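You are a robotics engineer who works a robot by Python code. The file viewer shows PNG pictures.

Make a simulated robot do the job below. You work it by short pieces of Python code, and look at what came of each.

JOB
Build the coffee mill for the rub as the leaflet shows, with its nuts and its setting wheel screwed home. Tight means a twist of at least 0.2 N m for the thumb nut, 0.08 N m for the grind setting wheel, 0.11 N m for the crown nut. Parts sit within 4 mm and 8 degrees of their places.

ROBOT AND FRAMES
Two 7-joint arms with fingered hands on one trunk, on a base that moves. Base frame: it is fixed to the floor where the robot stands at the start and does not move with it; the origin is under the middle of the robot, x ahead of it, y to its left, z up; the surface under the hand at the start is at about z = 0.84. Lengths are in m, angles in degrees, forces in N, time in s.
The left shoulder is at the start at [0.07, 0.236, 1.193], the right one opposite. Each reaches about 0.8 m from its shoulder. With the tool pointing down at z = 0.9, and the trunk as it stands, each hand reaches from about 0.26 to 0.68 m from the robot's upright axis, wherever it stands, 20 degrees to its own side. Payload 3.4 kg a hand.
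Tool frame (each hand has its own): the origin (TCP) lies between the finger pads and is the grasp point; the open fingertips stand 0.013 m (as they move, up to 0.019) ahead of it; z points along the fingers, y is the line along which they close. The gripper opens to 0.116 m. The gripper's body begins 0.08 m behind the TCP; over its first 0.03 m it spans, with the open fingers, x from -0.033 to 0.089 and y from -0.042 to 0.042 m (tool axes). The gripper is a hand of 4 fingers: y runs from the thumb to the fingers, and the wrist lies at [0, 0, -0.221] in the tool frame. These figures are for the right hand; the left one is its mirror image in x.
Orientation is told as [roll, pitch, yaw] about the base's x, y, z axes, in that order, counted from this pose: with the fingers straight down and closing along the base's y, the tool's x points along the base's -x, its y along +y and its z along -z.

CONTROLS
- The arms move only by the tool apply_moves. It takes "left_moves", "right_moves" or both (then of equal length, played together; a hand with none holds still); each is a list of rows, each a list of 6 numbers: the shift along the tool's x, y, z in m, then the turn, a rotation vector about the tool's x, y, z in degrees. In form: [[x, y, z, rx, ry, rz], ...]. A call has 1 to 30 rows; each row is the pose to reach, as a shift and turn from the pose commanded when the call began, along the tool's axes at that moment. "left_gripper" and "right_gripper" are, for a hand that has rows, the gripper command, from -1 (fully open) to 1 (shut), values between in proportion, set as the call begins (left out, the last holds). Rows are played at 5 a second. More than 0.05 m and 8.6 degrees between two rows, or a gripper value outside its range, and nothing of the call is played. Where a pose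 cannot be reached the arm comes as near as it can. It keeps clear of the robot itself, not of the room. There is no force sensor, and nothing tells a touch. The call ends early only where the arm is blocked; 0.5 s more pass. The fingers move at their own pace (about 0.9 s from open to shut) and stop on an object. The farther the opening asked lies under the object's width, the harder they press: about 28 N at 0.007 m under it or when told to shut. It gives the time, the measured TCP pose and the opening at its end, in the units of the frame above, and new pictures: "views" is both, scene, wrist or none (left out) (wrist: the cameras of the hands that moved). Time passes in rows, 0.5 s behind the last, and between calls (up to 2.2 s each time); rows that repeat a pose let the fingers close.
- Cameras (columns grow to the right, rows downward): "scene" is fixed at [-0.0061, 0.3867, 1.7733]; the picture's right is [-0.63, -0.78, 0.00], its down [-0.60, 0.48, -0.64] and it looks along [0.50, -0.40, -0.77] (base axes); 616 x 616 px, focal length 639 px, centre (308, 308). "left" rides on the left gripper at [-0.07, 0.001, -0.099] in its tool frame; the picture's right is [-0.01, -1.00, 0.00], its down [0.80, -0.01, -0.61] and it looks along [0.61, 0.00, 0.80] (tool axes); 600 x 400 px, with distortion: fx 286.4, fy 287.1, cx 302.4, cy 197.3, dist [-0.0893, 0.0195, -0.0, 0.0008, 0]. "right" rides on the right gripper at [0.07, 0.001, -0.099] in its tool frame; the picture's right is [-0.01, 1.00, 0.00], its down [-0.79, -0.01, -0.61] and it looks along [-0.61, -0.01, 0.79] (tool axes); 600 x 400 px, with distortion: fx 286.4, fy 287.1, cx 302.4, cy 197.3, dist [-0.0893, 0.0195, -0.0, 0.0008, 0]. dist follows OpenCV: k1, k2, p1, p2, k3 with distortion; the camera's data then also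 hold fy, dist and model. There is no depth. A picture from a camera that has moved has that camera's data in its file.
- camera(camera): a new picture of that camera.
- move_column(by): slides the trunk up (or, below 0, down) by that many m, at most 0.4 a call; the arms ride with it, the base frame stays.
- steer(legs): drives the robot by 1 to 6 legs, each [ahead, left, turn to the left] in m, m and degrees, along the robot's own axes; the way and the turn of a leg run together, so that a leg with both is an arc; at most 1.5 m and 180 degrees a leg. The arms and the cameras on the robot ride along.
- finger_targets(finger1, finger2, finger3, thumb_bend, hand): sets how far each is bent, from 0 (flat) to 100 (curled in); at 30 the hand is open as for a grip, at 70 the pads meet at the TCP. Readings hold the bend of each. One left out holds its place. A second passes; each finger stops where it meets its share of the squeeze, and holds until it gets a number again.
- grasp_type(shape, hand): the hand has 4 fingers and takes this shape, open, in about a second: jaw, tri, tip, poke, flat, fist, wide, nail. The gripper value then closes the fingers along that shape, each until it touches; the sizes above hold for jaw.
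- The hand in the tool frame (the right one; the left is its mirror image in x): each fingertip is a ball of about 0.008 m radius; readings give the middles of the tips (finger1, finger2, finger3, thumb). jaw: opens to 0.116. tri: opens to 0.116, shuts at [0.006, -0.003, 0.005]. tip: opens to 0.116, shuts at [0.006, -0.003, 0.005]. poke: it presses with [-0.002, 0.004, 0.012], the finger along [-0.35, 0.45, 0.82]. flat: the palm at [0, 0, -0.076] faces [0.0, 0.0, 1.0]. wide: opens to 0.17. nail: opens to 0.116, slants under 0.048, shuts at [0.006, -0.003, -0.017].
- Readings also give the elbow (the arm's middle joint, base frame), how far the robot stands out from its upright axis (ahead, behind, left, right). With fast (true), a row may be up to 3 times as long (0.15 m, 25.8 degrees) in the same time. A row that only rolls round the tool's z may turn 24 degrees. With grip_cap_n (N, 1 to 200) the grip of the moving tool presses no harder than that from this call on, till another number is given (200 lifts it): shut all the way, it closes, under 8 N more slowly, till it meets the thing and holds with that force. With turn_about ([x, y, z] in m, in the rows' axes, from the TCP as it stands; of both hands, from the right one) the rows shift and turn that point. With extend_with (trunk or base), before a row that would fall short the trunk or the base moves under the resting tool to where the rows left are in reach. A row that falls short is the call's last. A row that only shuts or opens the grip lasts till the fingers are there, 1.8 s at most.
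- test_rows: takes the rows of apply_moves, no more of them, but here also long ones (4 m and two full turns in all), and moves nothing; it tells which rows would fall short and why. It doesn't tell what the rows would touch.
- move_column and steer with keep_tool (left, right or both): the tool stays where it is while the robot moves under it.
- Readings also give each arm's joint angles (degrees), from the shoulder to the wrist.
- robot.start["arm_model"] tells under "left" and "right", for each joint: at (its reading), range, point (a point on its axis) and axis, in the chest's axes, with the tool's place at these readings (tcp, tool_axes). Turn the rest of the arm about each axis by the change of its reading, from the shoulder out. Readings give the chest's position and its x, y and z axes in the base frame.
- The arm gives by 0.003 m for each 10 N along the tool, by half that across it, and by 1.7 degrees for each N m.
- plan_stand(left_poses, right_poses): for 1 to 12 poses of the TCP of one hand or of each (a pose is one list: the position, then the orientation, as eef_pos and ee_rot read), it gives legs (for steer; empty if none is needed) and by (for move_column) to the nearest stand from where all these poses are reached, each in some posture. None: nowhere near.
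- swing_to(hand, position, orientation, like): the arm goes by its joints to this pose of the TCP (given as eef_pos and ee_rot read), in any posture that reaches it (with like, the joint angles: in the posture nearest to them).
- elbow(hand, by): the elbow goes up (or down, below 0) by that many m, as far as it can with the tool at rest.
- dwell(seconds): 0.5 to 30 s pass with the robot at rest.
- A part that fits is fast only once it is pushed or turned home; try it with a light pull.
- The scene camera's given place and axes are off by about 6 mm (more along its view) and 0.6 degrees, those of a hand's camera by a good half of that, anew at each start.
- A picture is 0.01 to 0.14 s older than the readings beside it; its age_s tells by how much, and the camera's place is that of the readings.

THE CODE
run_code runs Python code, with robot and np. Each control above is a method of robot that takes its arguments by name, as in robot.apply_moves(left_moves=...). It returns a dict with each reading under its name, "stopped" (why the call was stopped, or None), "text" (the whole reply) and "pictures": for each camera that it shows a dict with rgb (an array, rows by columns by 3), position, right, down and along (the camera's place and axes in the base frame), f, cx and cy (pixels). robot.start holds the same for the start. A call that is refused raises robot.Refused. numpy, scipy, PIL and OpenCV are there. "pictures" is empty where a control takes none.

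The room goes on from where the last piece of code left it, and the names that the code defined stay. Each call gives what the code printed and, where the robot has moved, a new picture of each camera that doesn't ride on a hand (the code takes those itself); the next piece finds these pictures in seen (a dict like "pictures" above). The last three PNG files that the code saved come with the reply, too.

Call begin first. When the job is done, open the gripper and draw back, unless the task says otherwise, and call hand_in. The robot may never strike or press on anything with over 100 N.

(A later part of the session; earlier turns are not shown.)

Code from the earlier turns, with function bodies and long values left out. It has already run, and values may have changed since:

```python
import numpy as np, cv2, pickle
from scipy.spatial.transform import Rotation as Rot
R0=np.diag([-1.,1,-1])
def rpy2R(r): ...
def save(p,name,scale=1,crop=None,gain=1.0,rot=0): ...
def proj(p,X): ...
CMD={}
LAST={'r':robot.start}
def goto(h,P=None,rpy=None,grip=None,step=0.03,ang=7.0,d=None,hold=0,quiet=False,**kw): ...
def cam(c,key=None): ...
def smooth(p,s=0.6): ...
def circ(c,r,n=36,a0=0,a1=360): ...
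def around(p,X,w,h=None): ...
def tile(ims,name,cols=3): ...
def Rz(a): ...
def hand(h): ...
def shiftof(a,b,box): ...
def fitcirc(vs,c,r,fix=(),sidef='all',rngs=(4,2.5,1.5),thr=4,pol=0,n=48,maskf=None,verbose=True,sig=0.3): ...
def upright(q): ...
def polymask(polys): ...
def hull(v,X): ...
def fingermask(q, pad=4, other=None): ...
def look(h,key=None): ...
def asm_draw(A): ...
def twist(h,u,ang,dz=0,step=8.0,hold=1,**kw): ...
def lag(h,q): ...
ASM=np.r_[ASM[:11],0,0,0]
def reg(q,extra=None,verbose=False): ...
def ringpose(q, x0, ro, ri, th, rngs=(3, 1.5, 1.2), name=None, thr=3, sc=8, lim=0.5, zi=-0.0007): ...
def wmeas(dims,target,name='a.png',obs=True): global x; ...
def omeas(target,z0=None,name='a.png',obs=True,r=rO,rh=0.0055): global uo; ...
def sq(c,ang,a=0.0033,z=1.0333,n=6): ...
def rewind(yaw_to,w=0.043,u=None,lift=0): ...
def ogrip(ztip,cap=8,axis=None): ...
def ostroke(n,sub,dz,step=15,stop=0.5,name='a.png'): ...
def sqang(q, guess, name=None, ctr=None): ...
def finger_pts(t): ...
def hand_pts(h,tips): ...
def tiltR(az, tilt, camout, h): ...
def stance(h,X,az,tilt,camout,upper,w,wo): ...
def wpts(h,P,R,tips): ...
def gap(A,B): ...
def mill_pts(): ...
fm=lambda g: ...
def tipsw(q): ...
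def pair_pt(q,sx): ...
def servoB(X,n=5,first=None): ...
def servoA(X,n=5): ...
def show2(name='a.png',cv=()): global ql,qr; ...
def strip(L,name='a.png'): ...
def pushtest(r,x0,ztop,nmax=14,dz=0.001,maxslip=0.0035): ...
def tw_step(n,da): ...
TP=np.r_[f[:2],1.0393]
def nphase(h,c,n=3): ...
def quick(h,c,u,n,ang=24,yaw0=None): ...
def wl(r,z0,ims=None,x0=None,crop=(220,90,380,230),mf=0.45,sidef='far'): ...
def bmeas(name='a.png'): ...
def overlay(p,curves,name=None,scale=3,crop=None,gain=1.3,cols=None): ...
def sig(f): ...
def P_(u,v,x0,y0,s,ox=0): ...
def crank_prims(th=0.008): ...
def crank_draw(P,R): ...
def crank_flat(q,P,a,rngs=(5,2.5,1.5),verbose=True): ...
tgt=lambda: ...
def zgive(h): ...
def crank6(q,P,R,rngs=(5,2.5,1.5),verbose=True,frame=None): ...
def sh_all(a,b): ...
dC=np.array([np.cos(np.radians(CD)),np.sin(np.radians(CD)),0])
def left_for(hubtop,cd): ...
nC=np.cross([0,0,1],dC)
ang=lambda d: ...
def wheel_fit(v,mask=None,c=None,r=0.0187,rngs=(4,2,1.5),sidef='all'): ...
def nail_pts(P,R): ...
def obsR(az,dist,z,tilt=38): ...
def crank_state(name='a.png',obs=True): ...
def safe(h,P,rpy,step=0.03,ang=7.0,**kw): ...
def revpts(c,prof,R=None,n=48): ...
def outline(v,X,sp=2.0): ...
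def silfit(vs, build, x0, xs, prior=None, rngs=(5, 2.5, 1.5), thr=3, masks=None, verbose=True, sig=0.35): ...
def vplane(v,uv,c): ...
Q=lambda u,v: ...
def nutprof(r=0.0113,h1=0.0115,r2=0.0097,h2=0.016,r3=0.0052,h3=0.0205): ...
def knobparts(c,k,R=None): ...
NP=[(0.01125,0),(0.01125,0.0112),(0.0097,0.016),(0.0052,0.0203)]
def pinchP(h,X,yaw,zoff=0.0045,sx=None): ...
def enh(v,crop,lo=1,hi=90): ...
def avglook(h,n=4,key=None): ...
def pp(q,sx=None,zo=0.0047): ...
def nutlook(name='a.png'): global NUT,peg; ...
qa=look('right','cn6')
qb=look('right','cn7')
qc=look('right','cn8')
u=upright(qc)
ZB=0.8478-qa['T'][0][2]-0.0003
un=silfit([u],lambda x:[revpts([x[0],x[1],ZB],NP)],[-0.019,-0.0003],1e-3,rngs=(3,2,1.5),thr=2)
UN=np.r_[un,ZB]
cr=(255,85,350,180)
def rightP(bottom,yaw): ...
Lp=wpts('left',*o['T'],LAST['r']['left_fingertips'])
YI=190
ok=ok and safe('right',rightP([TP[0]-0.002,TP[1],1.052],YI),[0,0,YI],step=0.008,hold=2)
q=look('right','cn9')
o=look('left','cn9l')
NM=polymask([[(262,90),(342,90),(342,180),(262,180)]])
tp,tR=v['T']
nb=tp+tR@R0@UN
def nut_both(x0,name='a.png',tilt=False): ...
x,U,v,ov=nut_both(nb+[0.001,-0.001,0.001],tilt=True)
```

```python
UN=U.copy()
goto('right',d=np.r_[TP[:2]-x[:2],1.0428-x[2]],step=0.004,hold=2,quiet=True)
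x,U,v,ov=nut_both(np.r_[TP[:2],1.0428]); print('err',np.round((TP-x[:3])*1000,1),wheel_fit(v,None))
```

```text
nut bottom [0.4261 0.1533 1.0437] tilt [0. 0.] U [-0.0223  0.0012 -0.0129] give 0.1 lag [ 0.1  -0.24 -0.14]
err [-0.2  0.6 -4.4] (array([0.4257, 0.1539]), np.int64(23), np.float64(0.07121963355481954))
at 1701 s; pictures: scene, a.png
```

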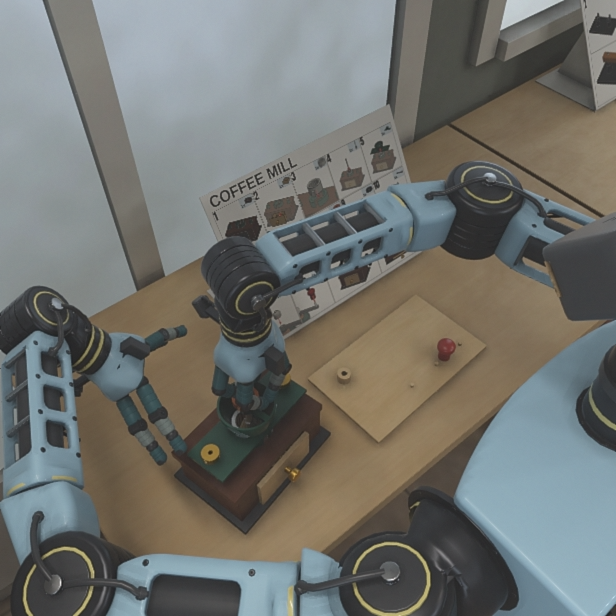

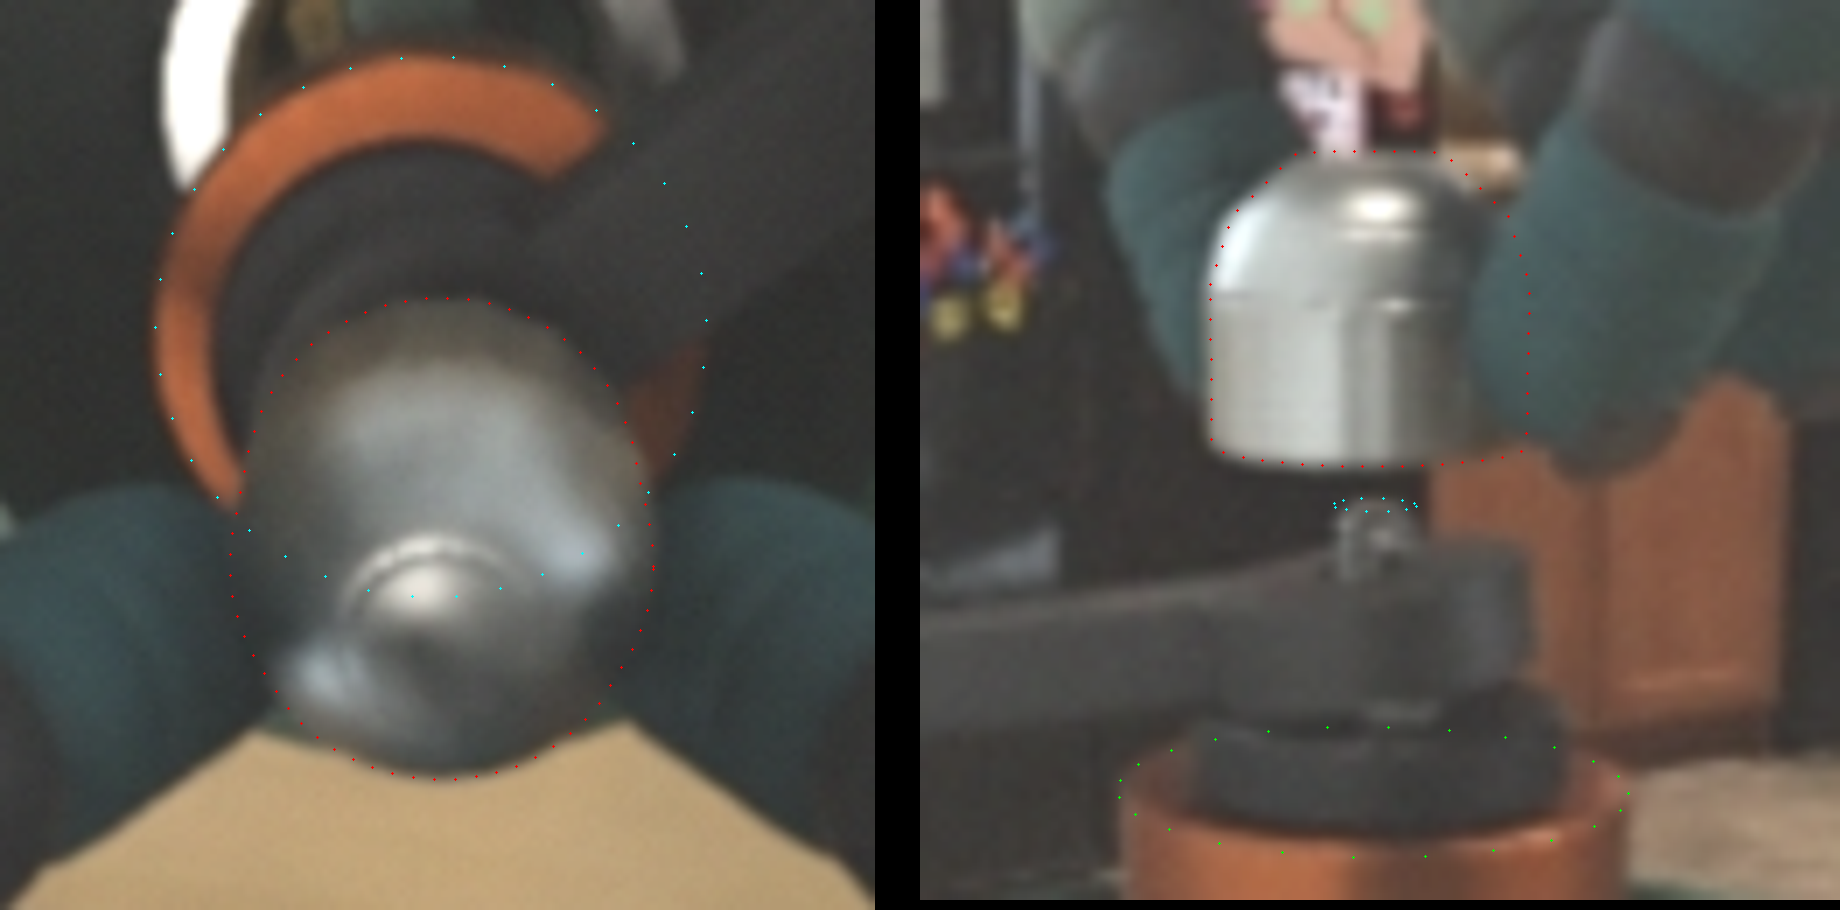

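```python
goto('right',d=[-0.0002,0.0005,-0.0034],step=0.002,hold=2,quiet=True)
x,U,v,ov=nut_both(np.r_[TP[:2],1.0403]); print('err',np.round((TP-x[:3])*1000,1),wheel_fit(v,None))
```

```text
nut bottom [0.4252 0.1537 1.0407] tilt [0. 0.] U [-0.0223  0.0012 -0.0129] give 0.5 lag [ 0.08 -0.19 -0.09]
err [ 0.7  0.2 -1.4] (array([0.4253, 0.1537]), np.int64(23), np.float64(0.23856346863212025))
at 1702 s; pictures: scene, a.png
```

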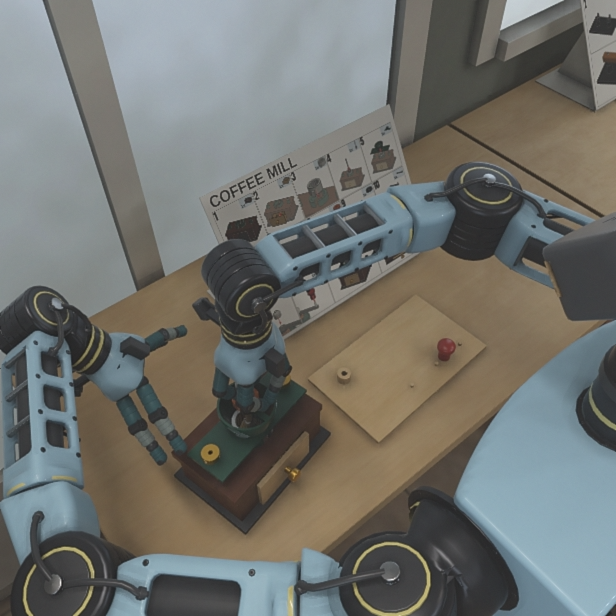

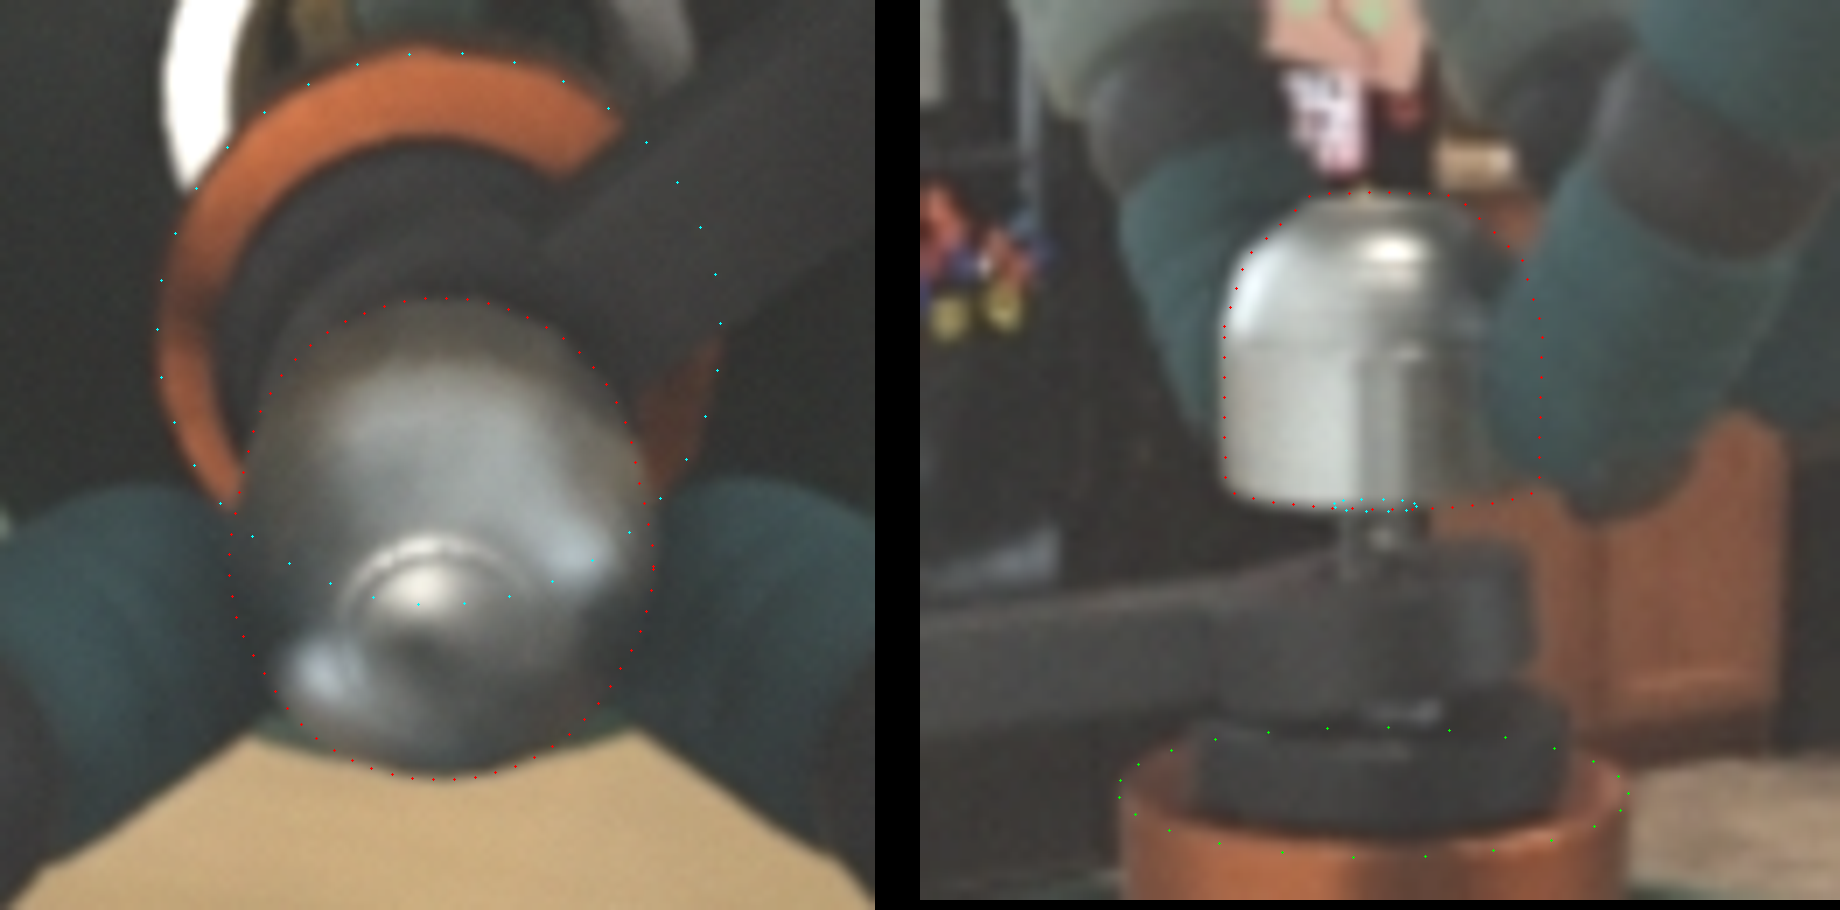

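```python
def droop(ov,name=None):
    # pin top height in the side view
    cr=around(ov,TP+0.045*dC+[0,0,-0.005],95,42)
    im=overlay(ov,[np.array([TP+0.0878*dC+[0,0,z-TP[2]] for z in(1.0245,1.032,1.051)])],None,8,crop=cr,gain=1.6).rotate(180)
    if name: im.save(name)
goto('right',d=[0.0003,0.0001,-0.0024],step=0.001,hold=2,quiet=True)
x,U,v,ov=nut_both(np.r_[TP[:2],1.0383],'a.png')
if zgive('right')<2:
    goto('right',d=[0,0,-0.0022],step=0.001,hold=2,quiet=True)
    x,U,v,ov=nut_both(np.r_[TP[:2],x[2]-0.002],'b.png')
droop(ov,'c.png')
```

```text
nut bottom [0.4258 0.1539 1.0377] tilt [ 0. -0.] U [-0.0225  0.001  -0.0127] give 1.6 lag [ 0.07 -0.17 -0.11]
 nut bottom [0.4258 0.154  1.0376] tilt [ 0. -0.] U [-0.0231  0.0009 -0.0114] give 0.2 lag [ 0.11 -0.27 -0.07]
at 1705 s; pictures: scene, a.png, b.png, c.png
```

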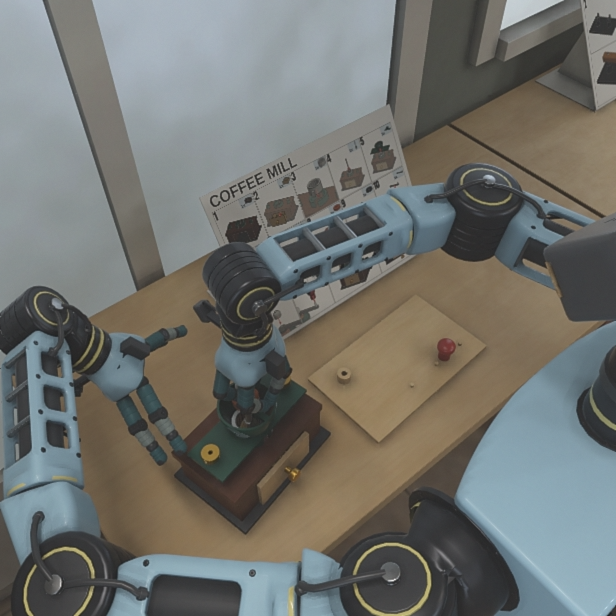

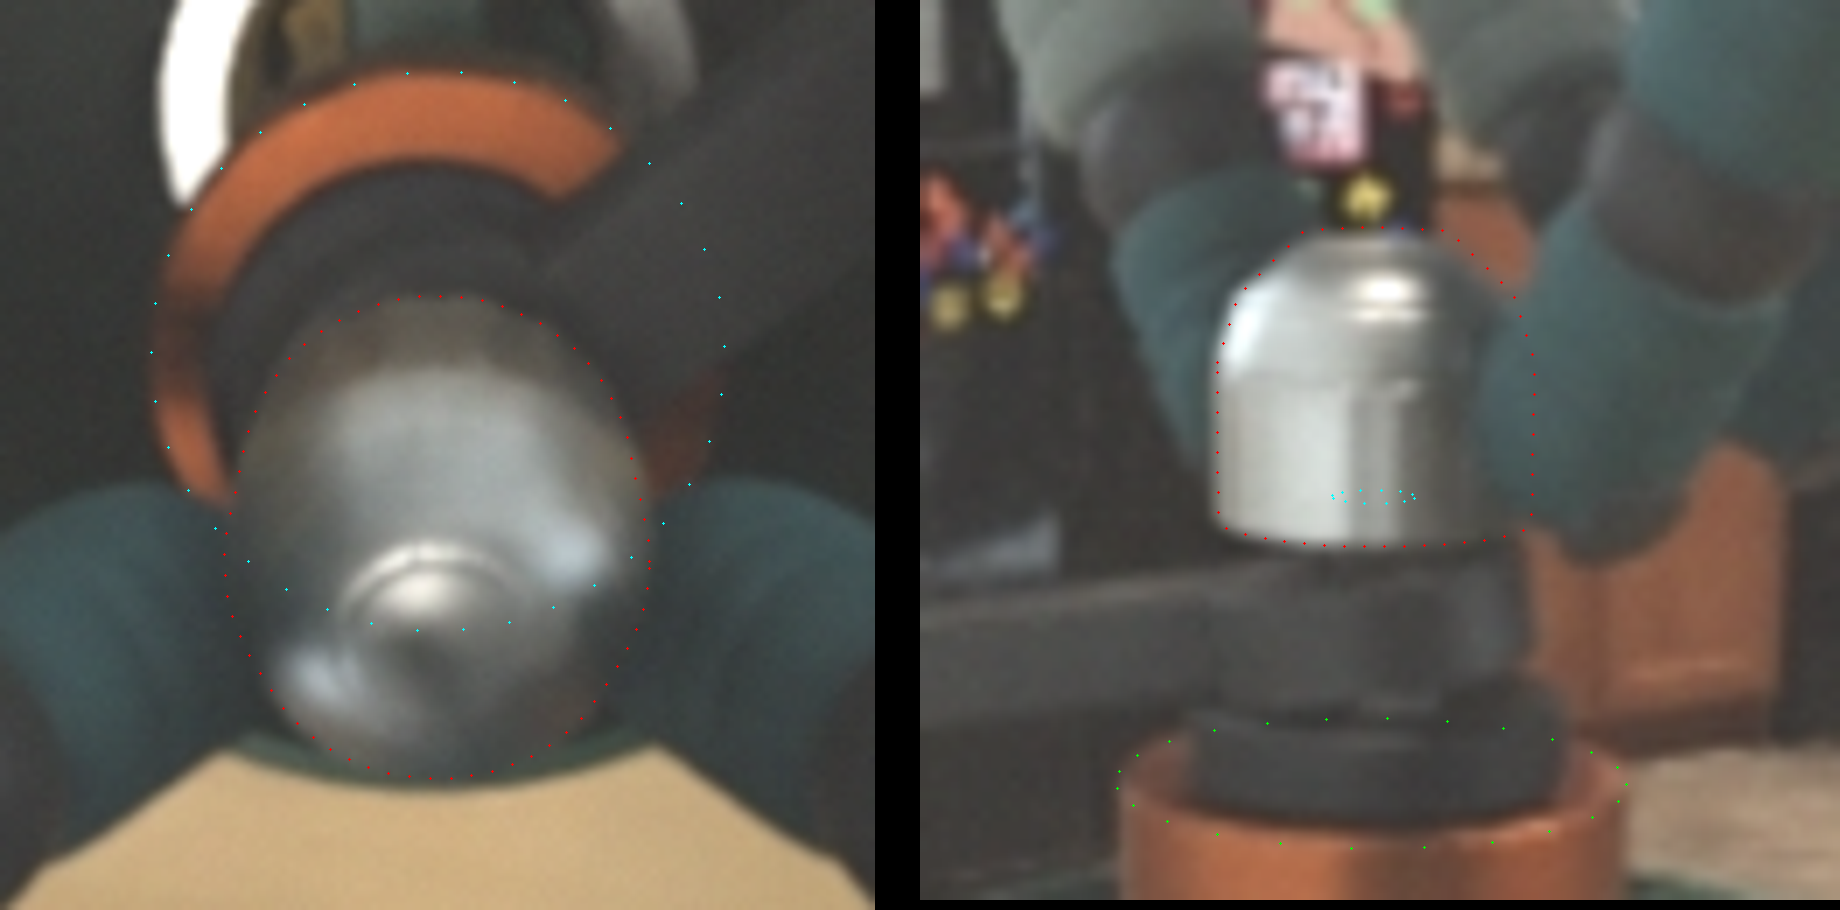

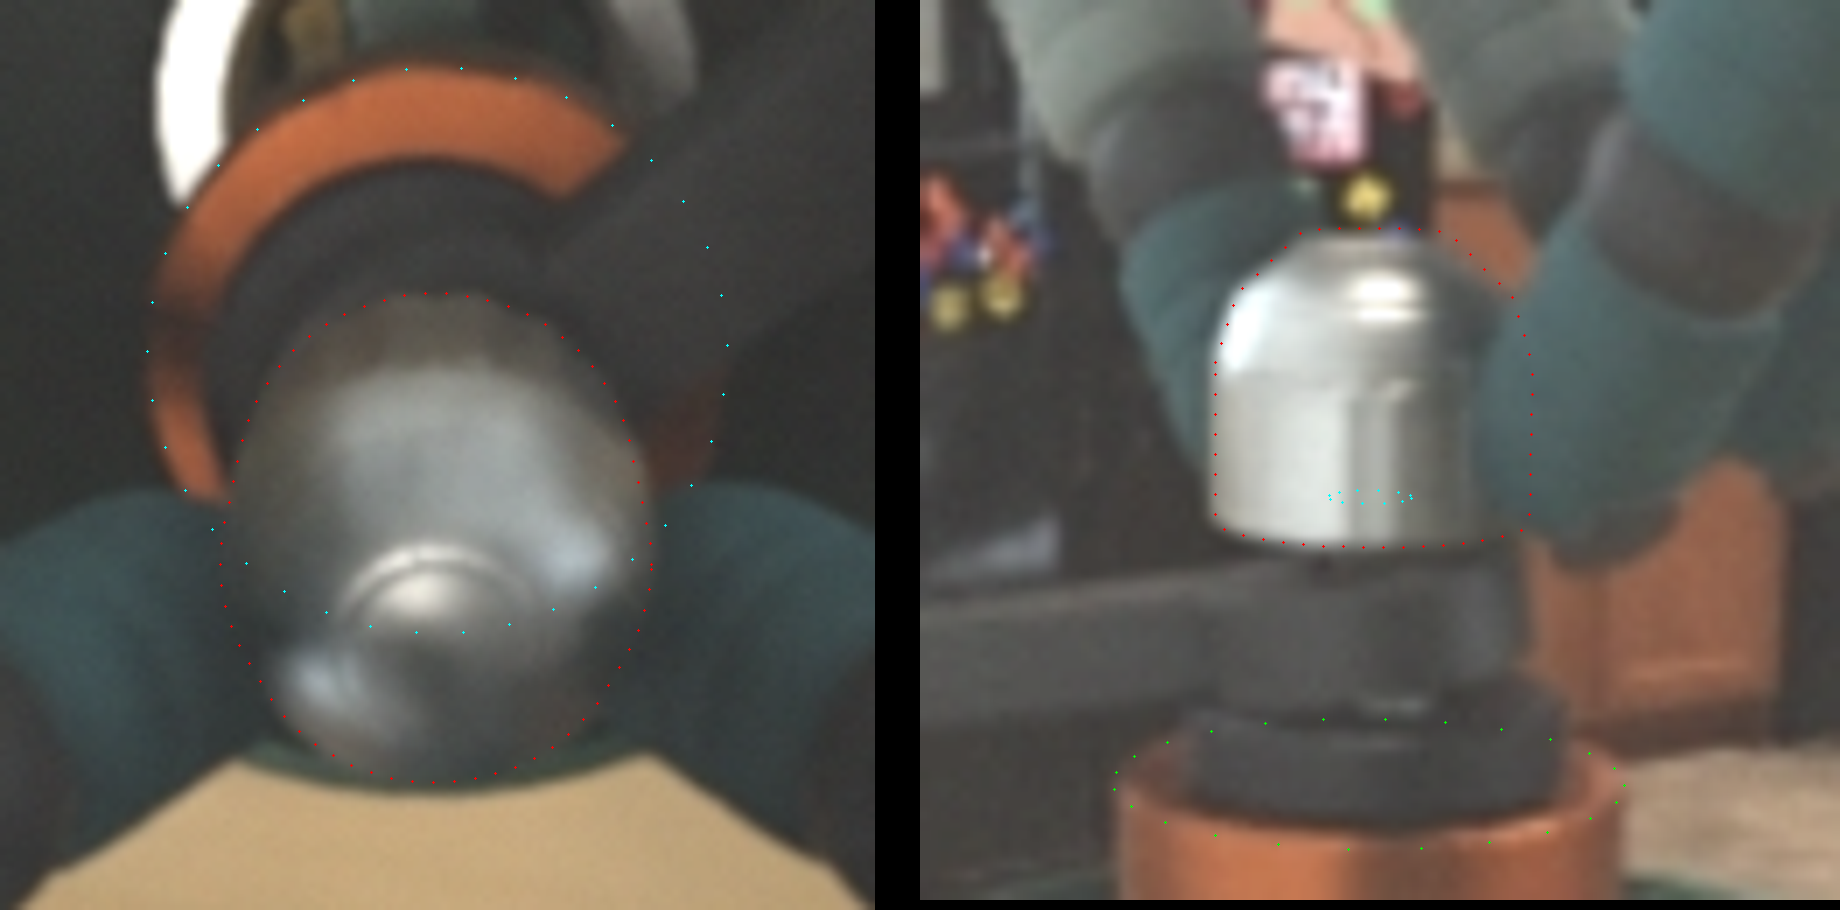

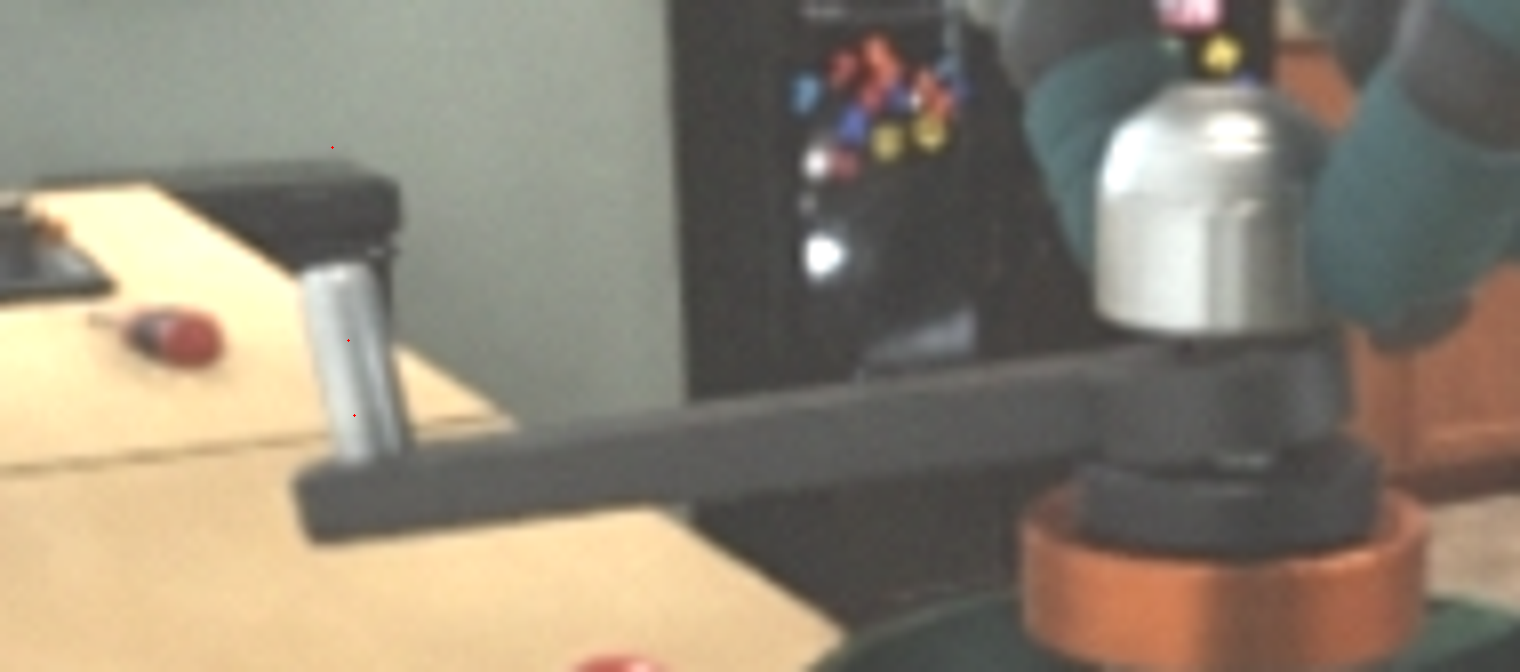

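```python
UN=U.copy()
def pinfit(views,a0,z0=1.0385,name=None):
    # crank direction and pin-top height from the pin's outline
    def build(x):
        d=np.array([np.cos(x[0]),np.sin(x[0]),0]); Rt=Rot.from_rotvec(np.cross([0,0,1],d)*x[1]).as_matrix(); piv=np.r_[TP[:2],1.0245]+0.012*d
        return [(revpts(np.r_[TP[:2],0]+0.0878*d,[(0.004,1.0335),(0.004,1.0505),(0.003,1.0518)],n=24)-piv)@Rt.T+piv]
    x=silfit(views,build,np.radians([a0,z0]),1e-2,rngs=(5,2.5,1.5),thr=4,verbose=False); return np.degrees(x),build(x)[0]
def crank_az(v,z=1.026):
    # direction of the crank arm from a view from above: darkness of grey pixels on rings beyond the rim
    im=smooth(v); A=np.arange(0,360,0.5); sc=np.zeros(len(A)); 
    for r in(0.022,0.026,0.030,0.034,0.040,0.046):
        X=np.c_[TP[0]+r*np.cos(np.radians(A)),TP[1]+r*np.sin(np.radians(A)),np.full(len(A),z)]; uv=proj(v,X)
    return None
s0=cam('scene')
twist('right',UN,-32,dz=-0.0001,step=8,hold=2)
x,U,v,ov=nut_both(np.r_[TP[:2],x[2]],'a.png'); droop(ov,'c.png'); save(v,'b.png',2.5,gain=1.4); hand('right')
```

```text
nut bottom [0.4258 0.1539 1.0377] tilt [ 0. -0.] U [-0.0231  0.001  -0.011 ] give -0.3 lag [-0.04 -0.27  0.11]
  right w 0.0114 bend [65.0, 71.0, 72.0, 64.0] tips mm [[19.3, 16.5, 3.3], [-19.1, 6.3, 4.2], [-18.7, -4.7, 4.2], [17.9, -13.6, 3.6]]
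at 1707 s; pictures: scene, a.png, c.png, b.png
```

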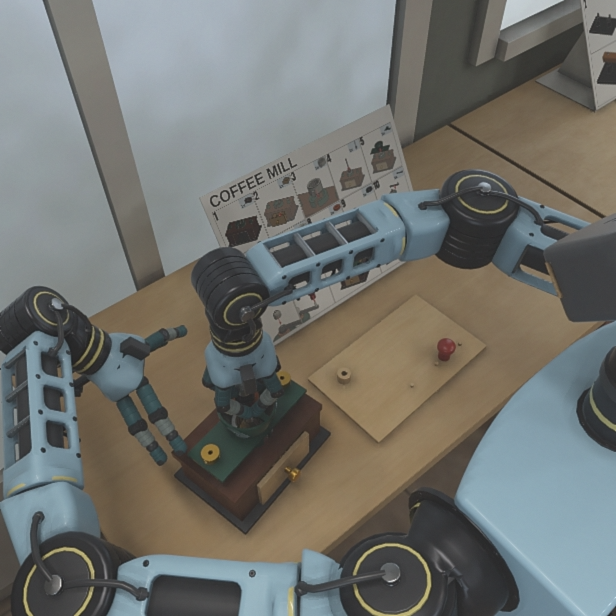

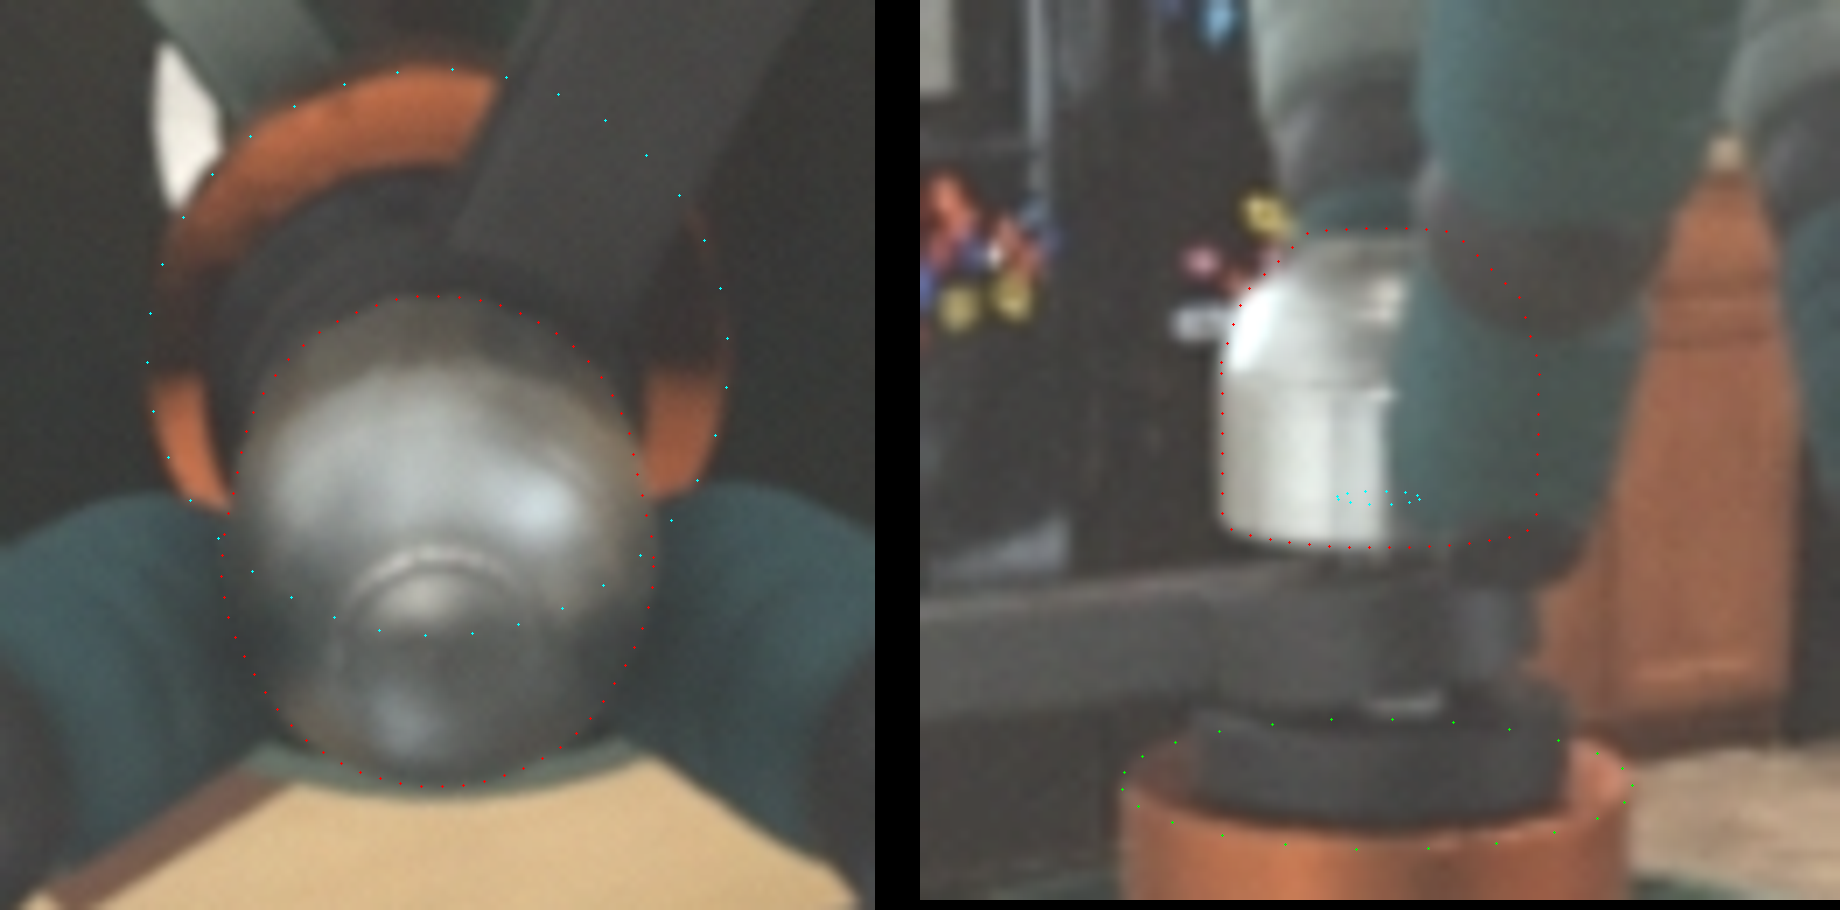

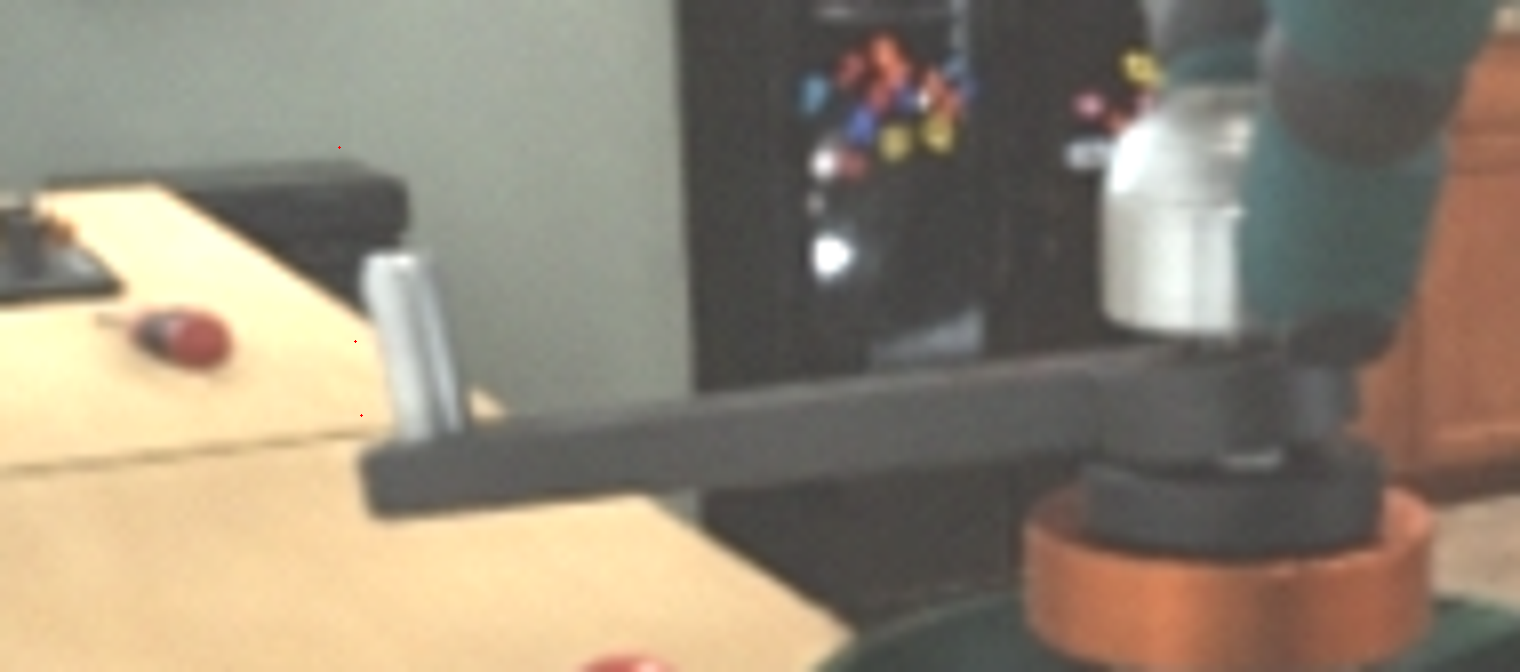

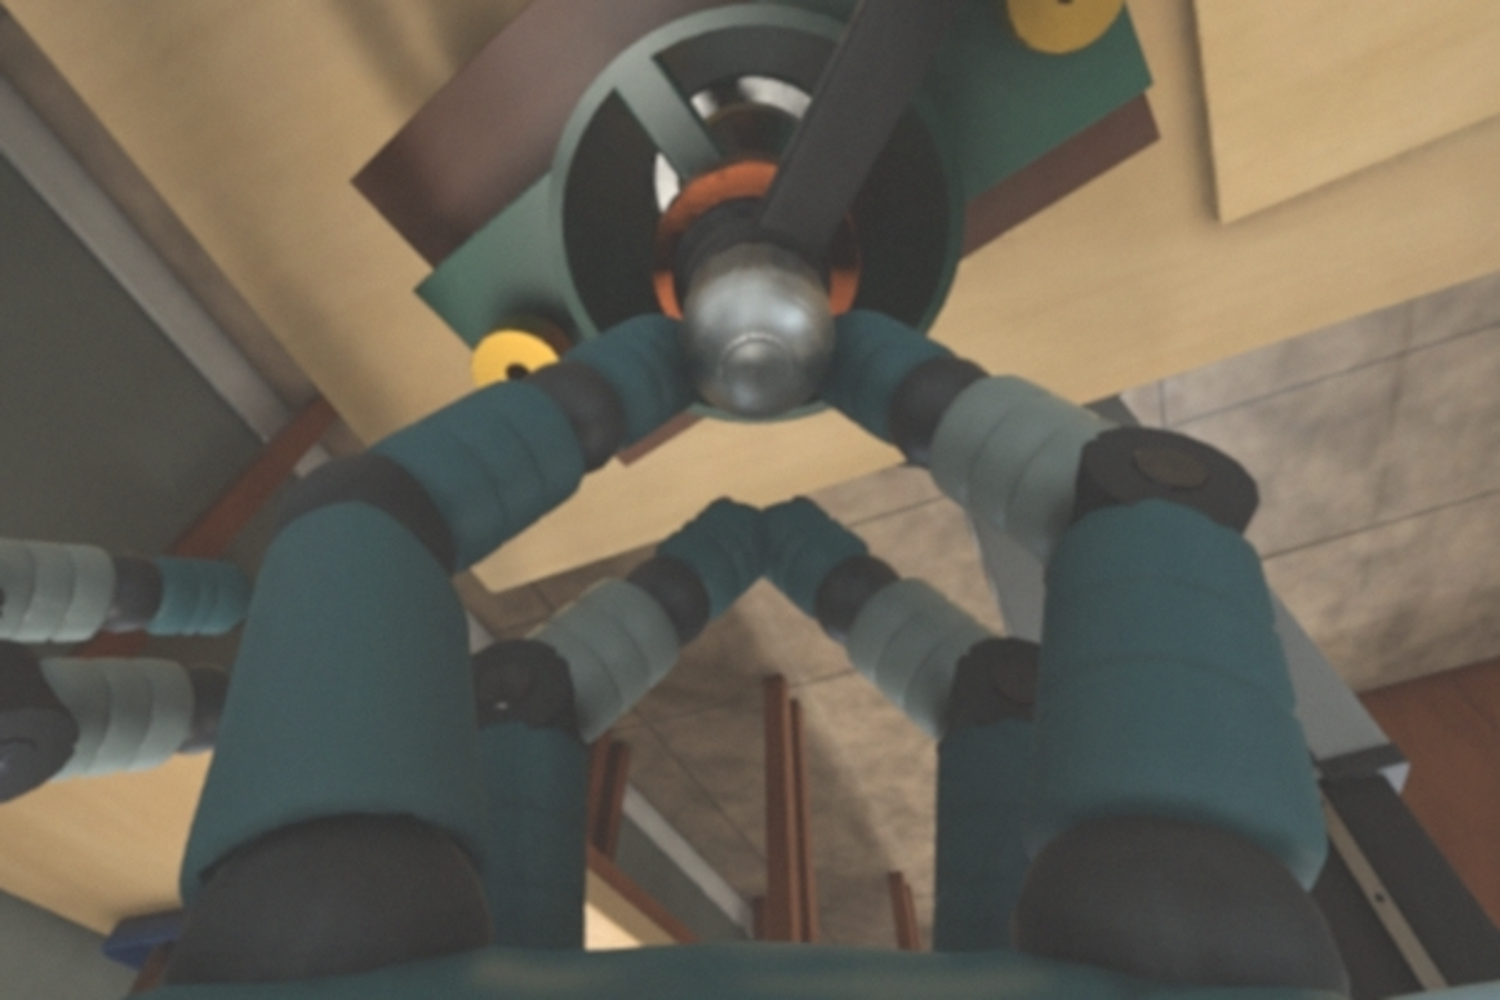

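```python
UN=U.copy()
twist('right',UN,-40,dz=-0.0005,step=8,hold=2)
x,U,v,ov=nut_both(np.r_[TP[:2],x[2]],'a.png'); print('pin',pinfit([ov],305,9)[0])
goto('right',d=[0,0,0.003],step=0.001,hold=2,quiet=True)
x2,U2,v,ov=nut_both(np.r_[TP[:2],x[2]+0.0005],'b.png'); droop(ov,'c.png'); hand('right')
```

```text
nut bottom [0.4256 0.1531 1.0374] tilt [-0. -0.] U [-0.0232  0.0014 -0.0103] give 1.4 lag [-0.06 -0.33 -0.19]
pin [308.5723  10.0697]
 nut bottom [0.4255 0.1535 1.0374] tilt [0. 0.] U [-0.0232  0.0016 -0.0113] give -1.4 lag [ 0.07 -0.21 -0.32]
  right w 0.0102 bend [64.0, 71.0, 72.0, 65.0] tips mm [[19.4, 16.7, 4.1], [-19.1, 6.3, 4.2], [-18.7, -4.7, 4.2], [18.0, -13.7, 3.9]]
at 1709 s; pictures: scene, a.png, b.png, c.png
```

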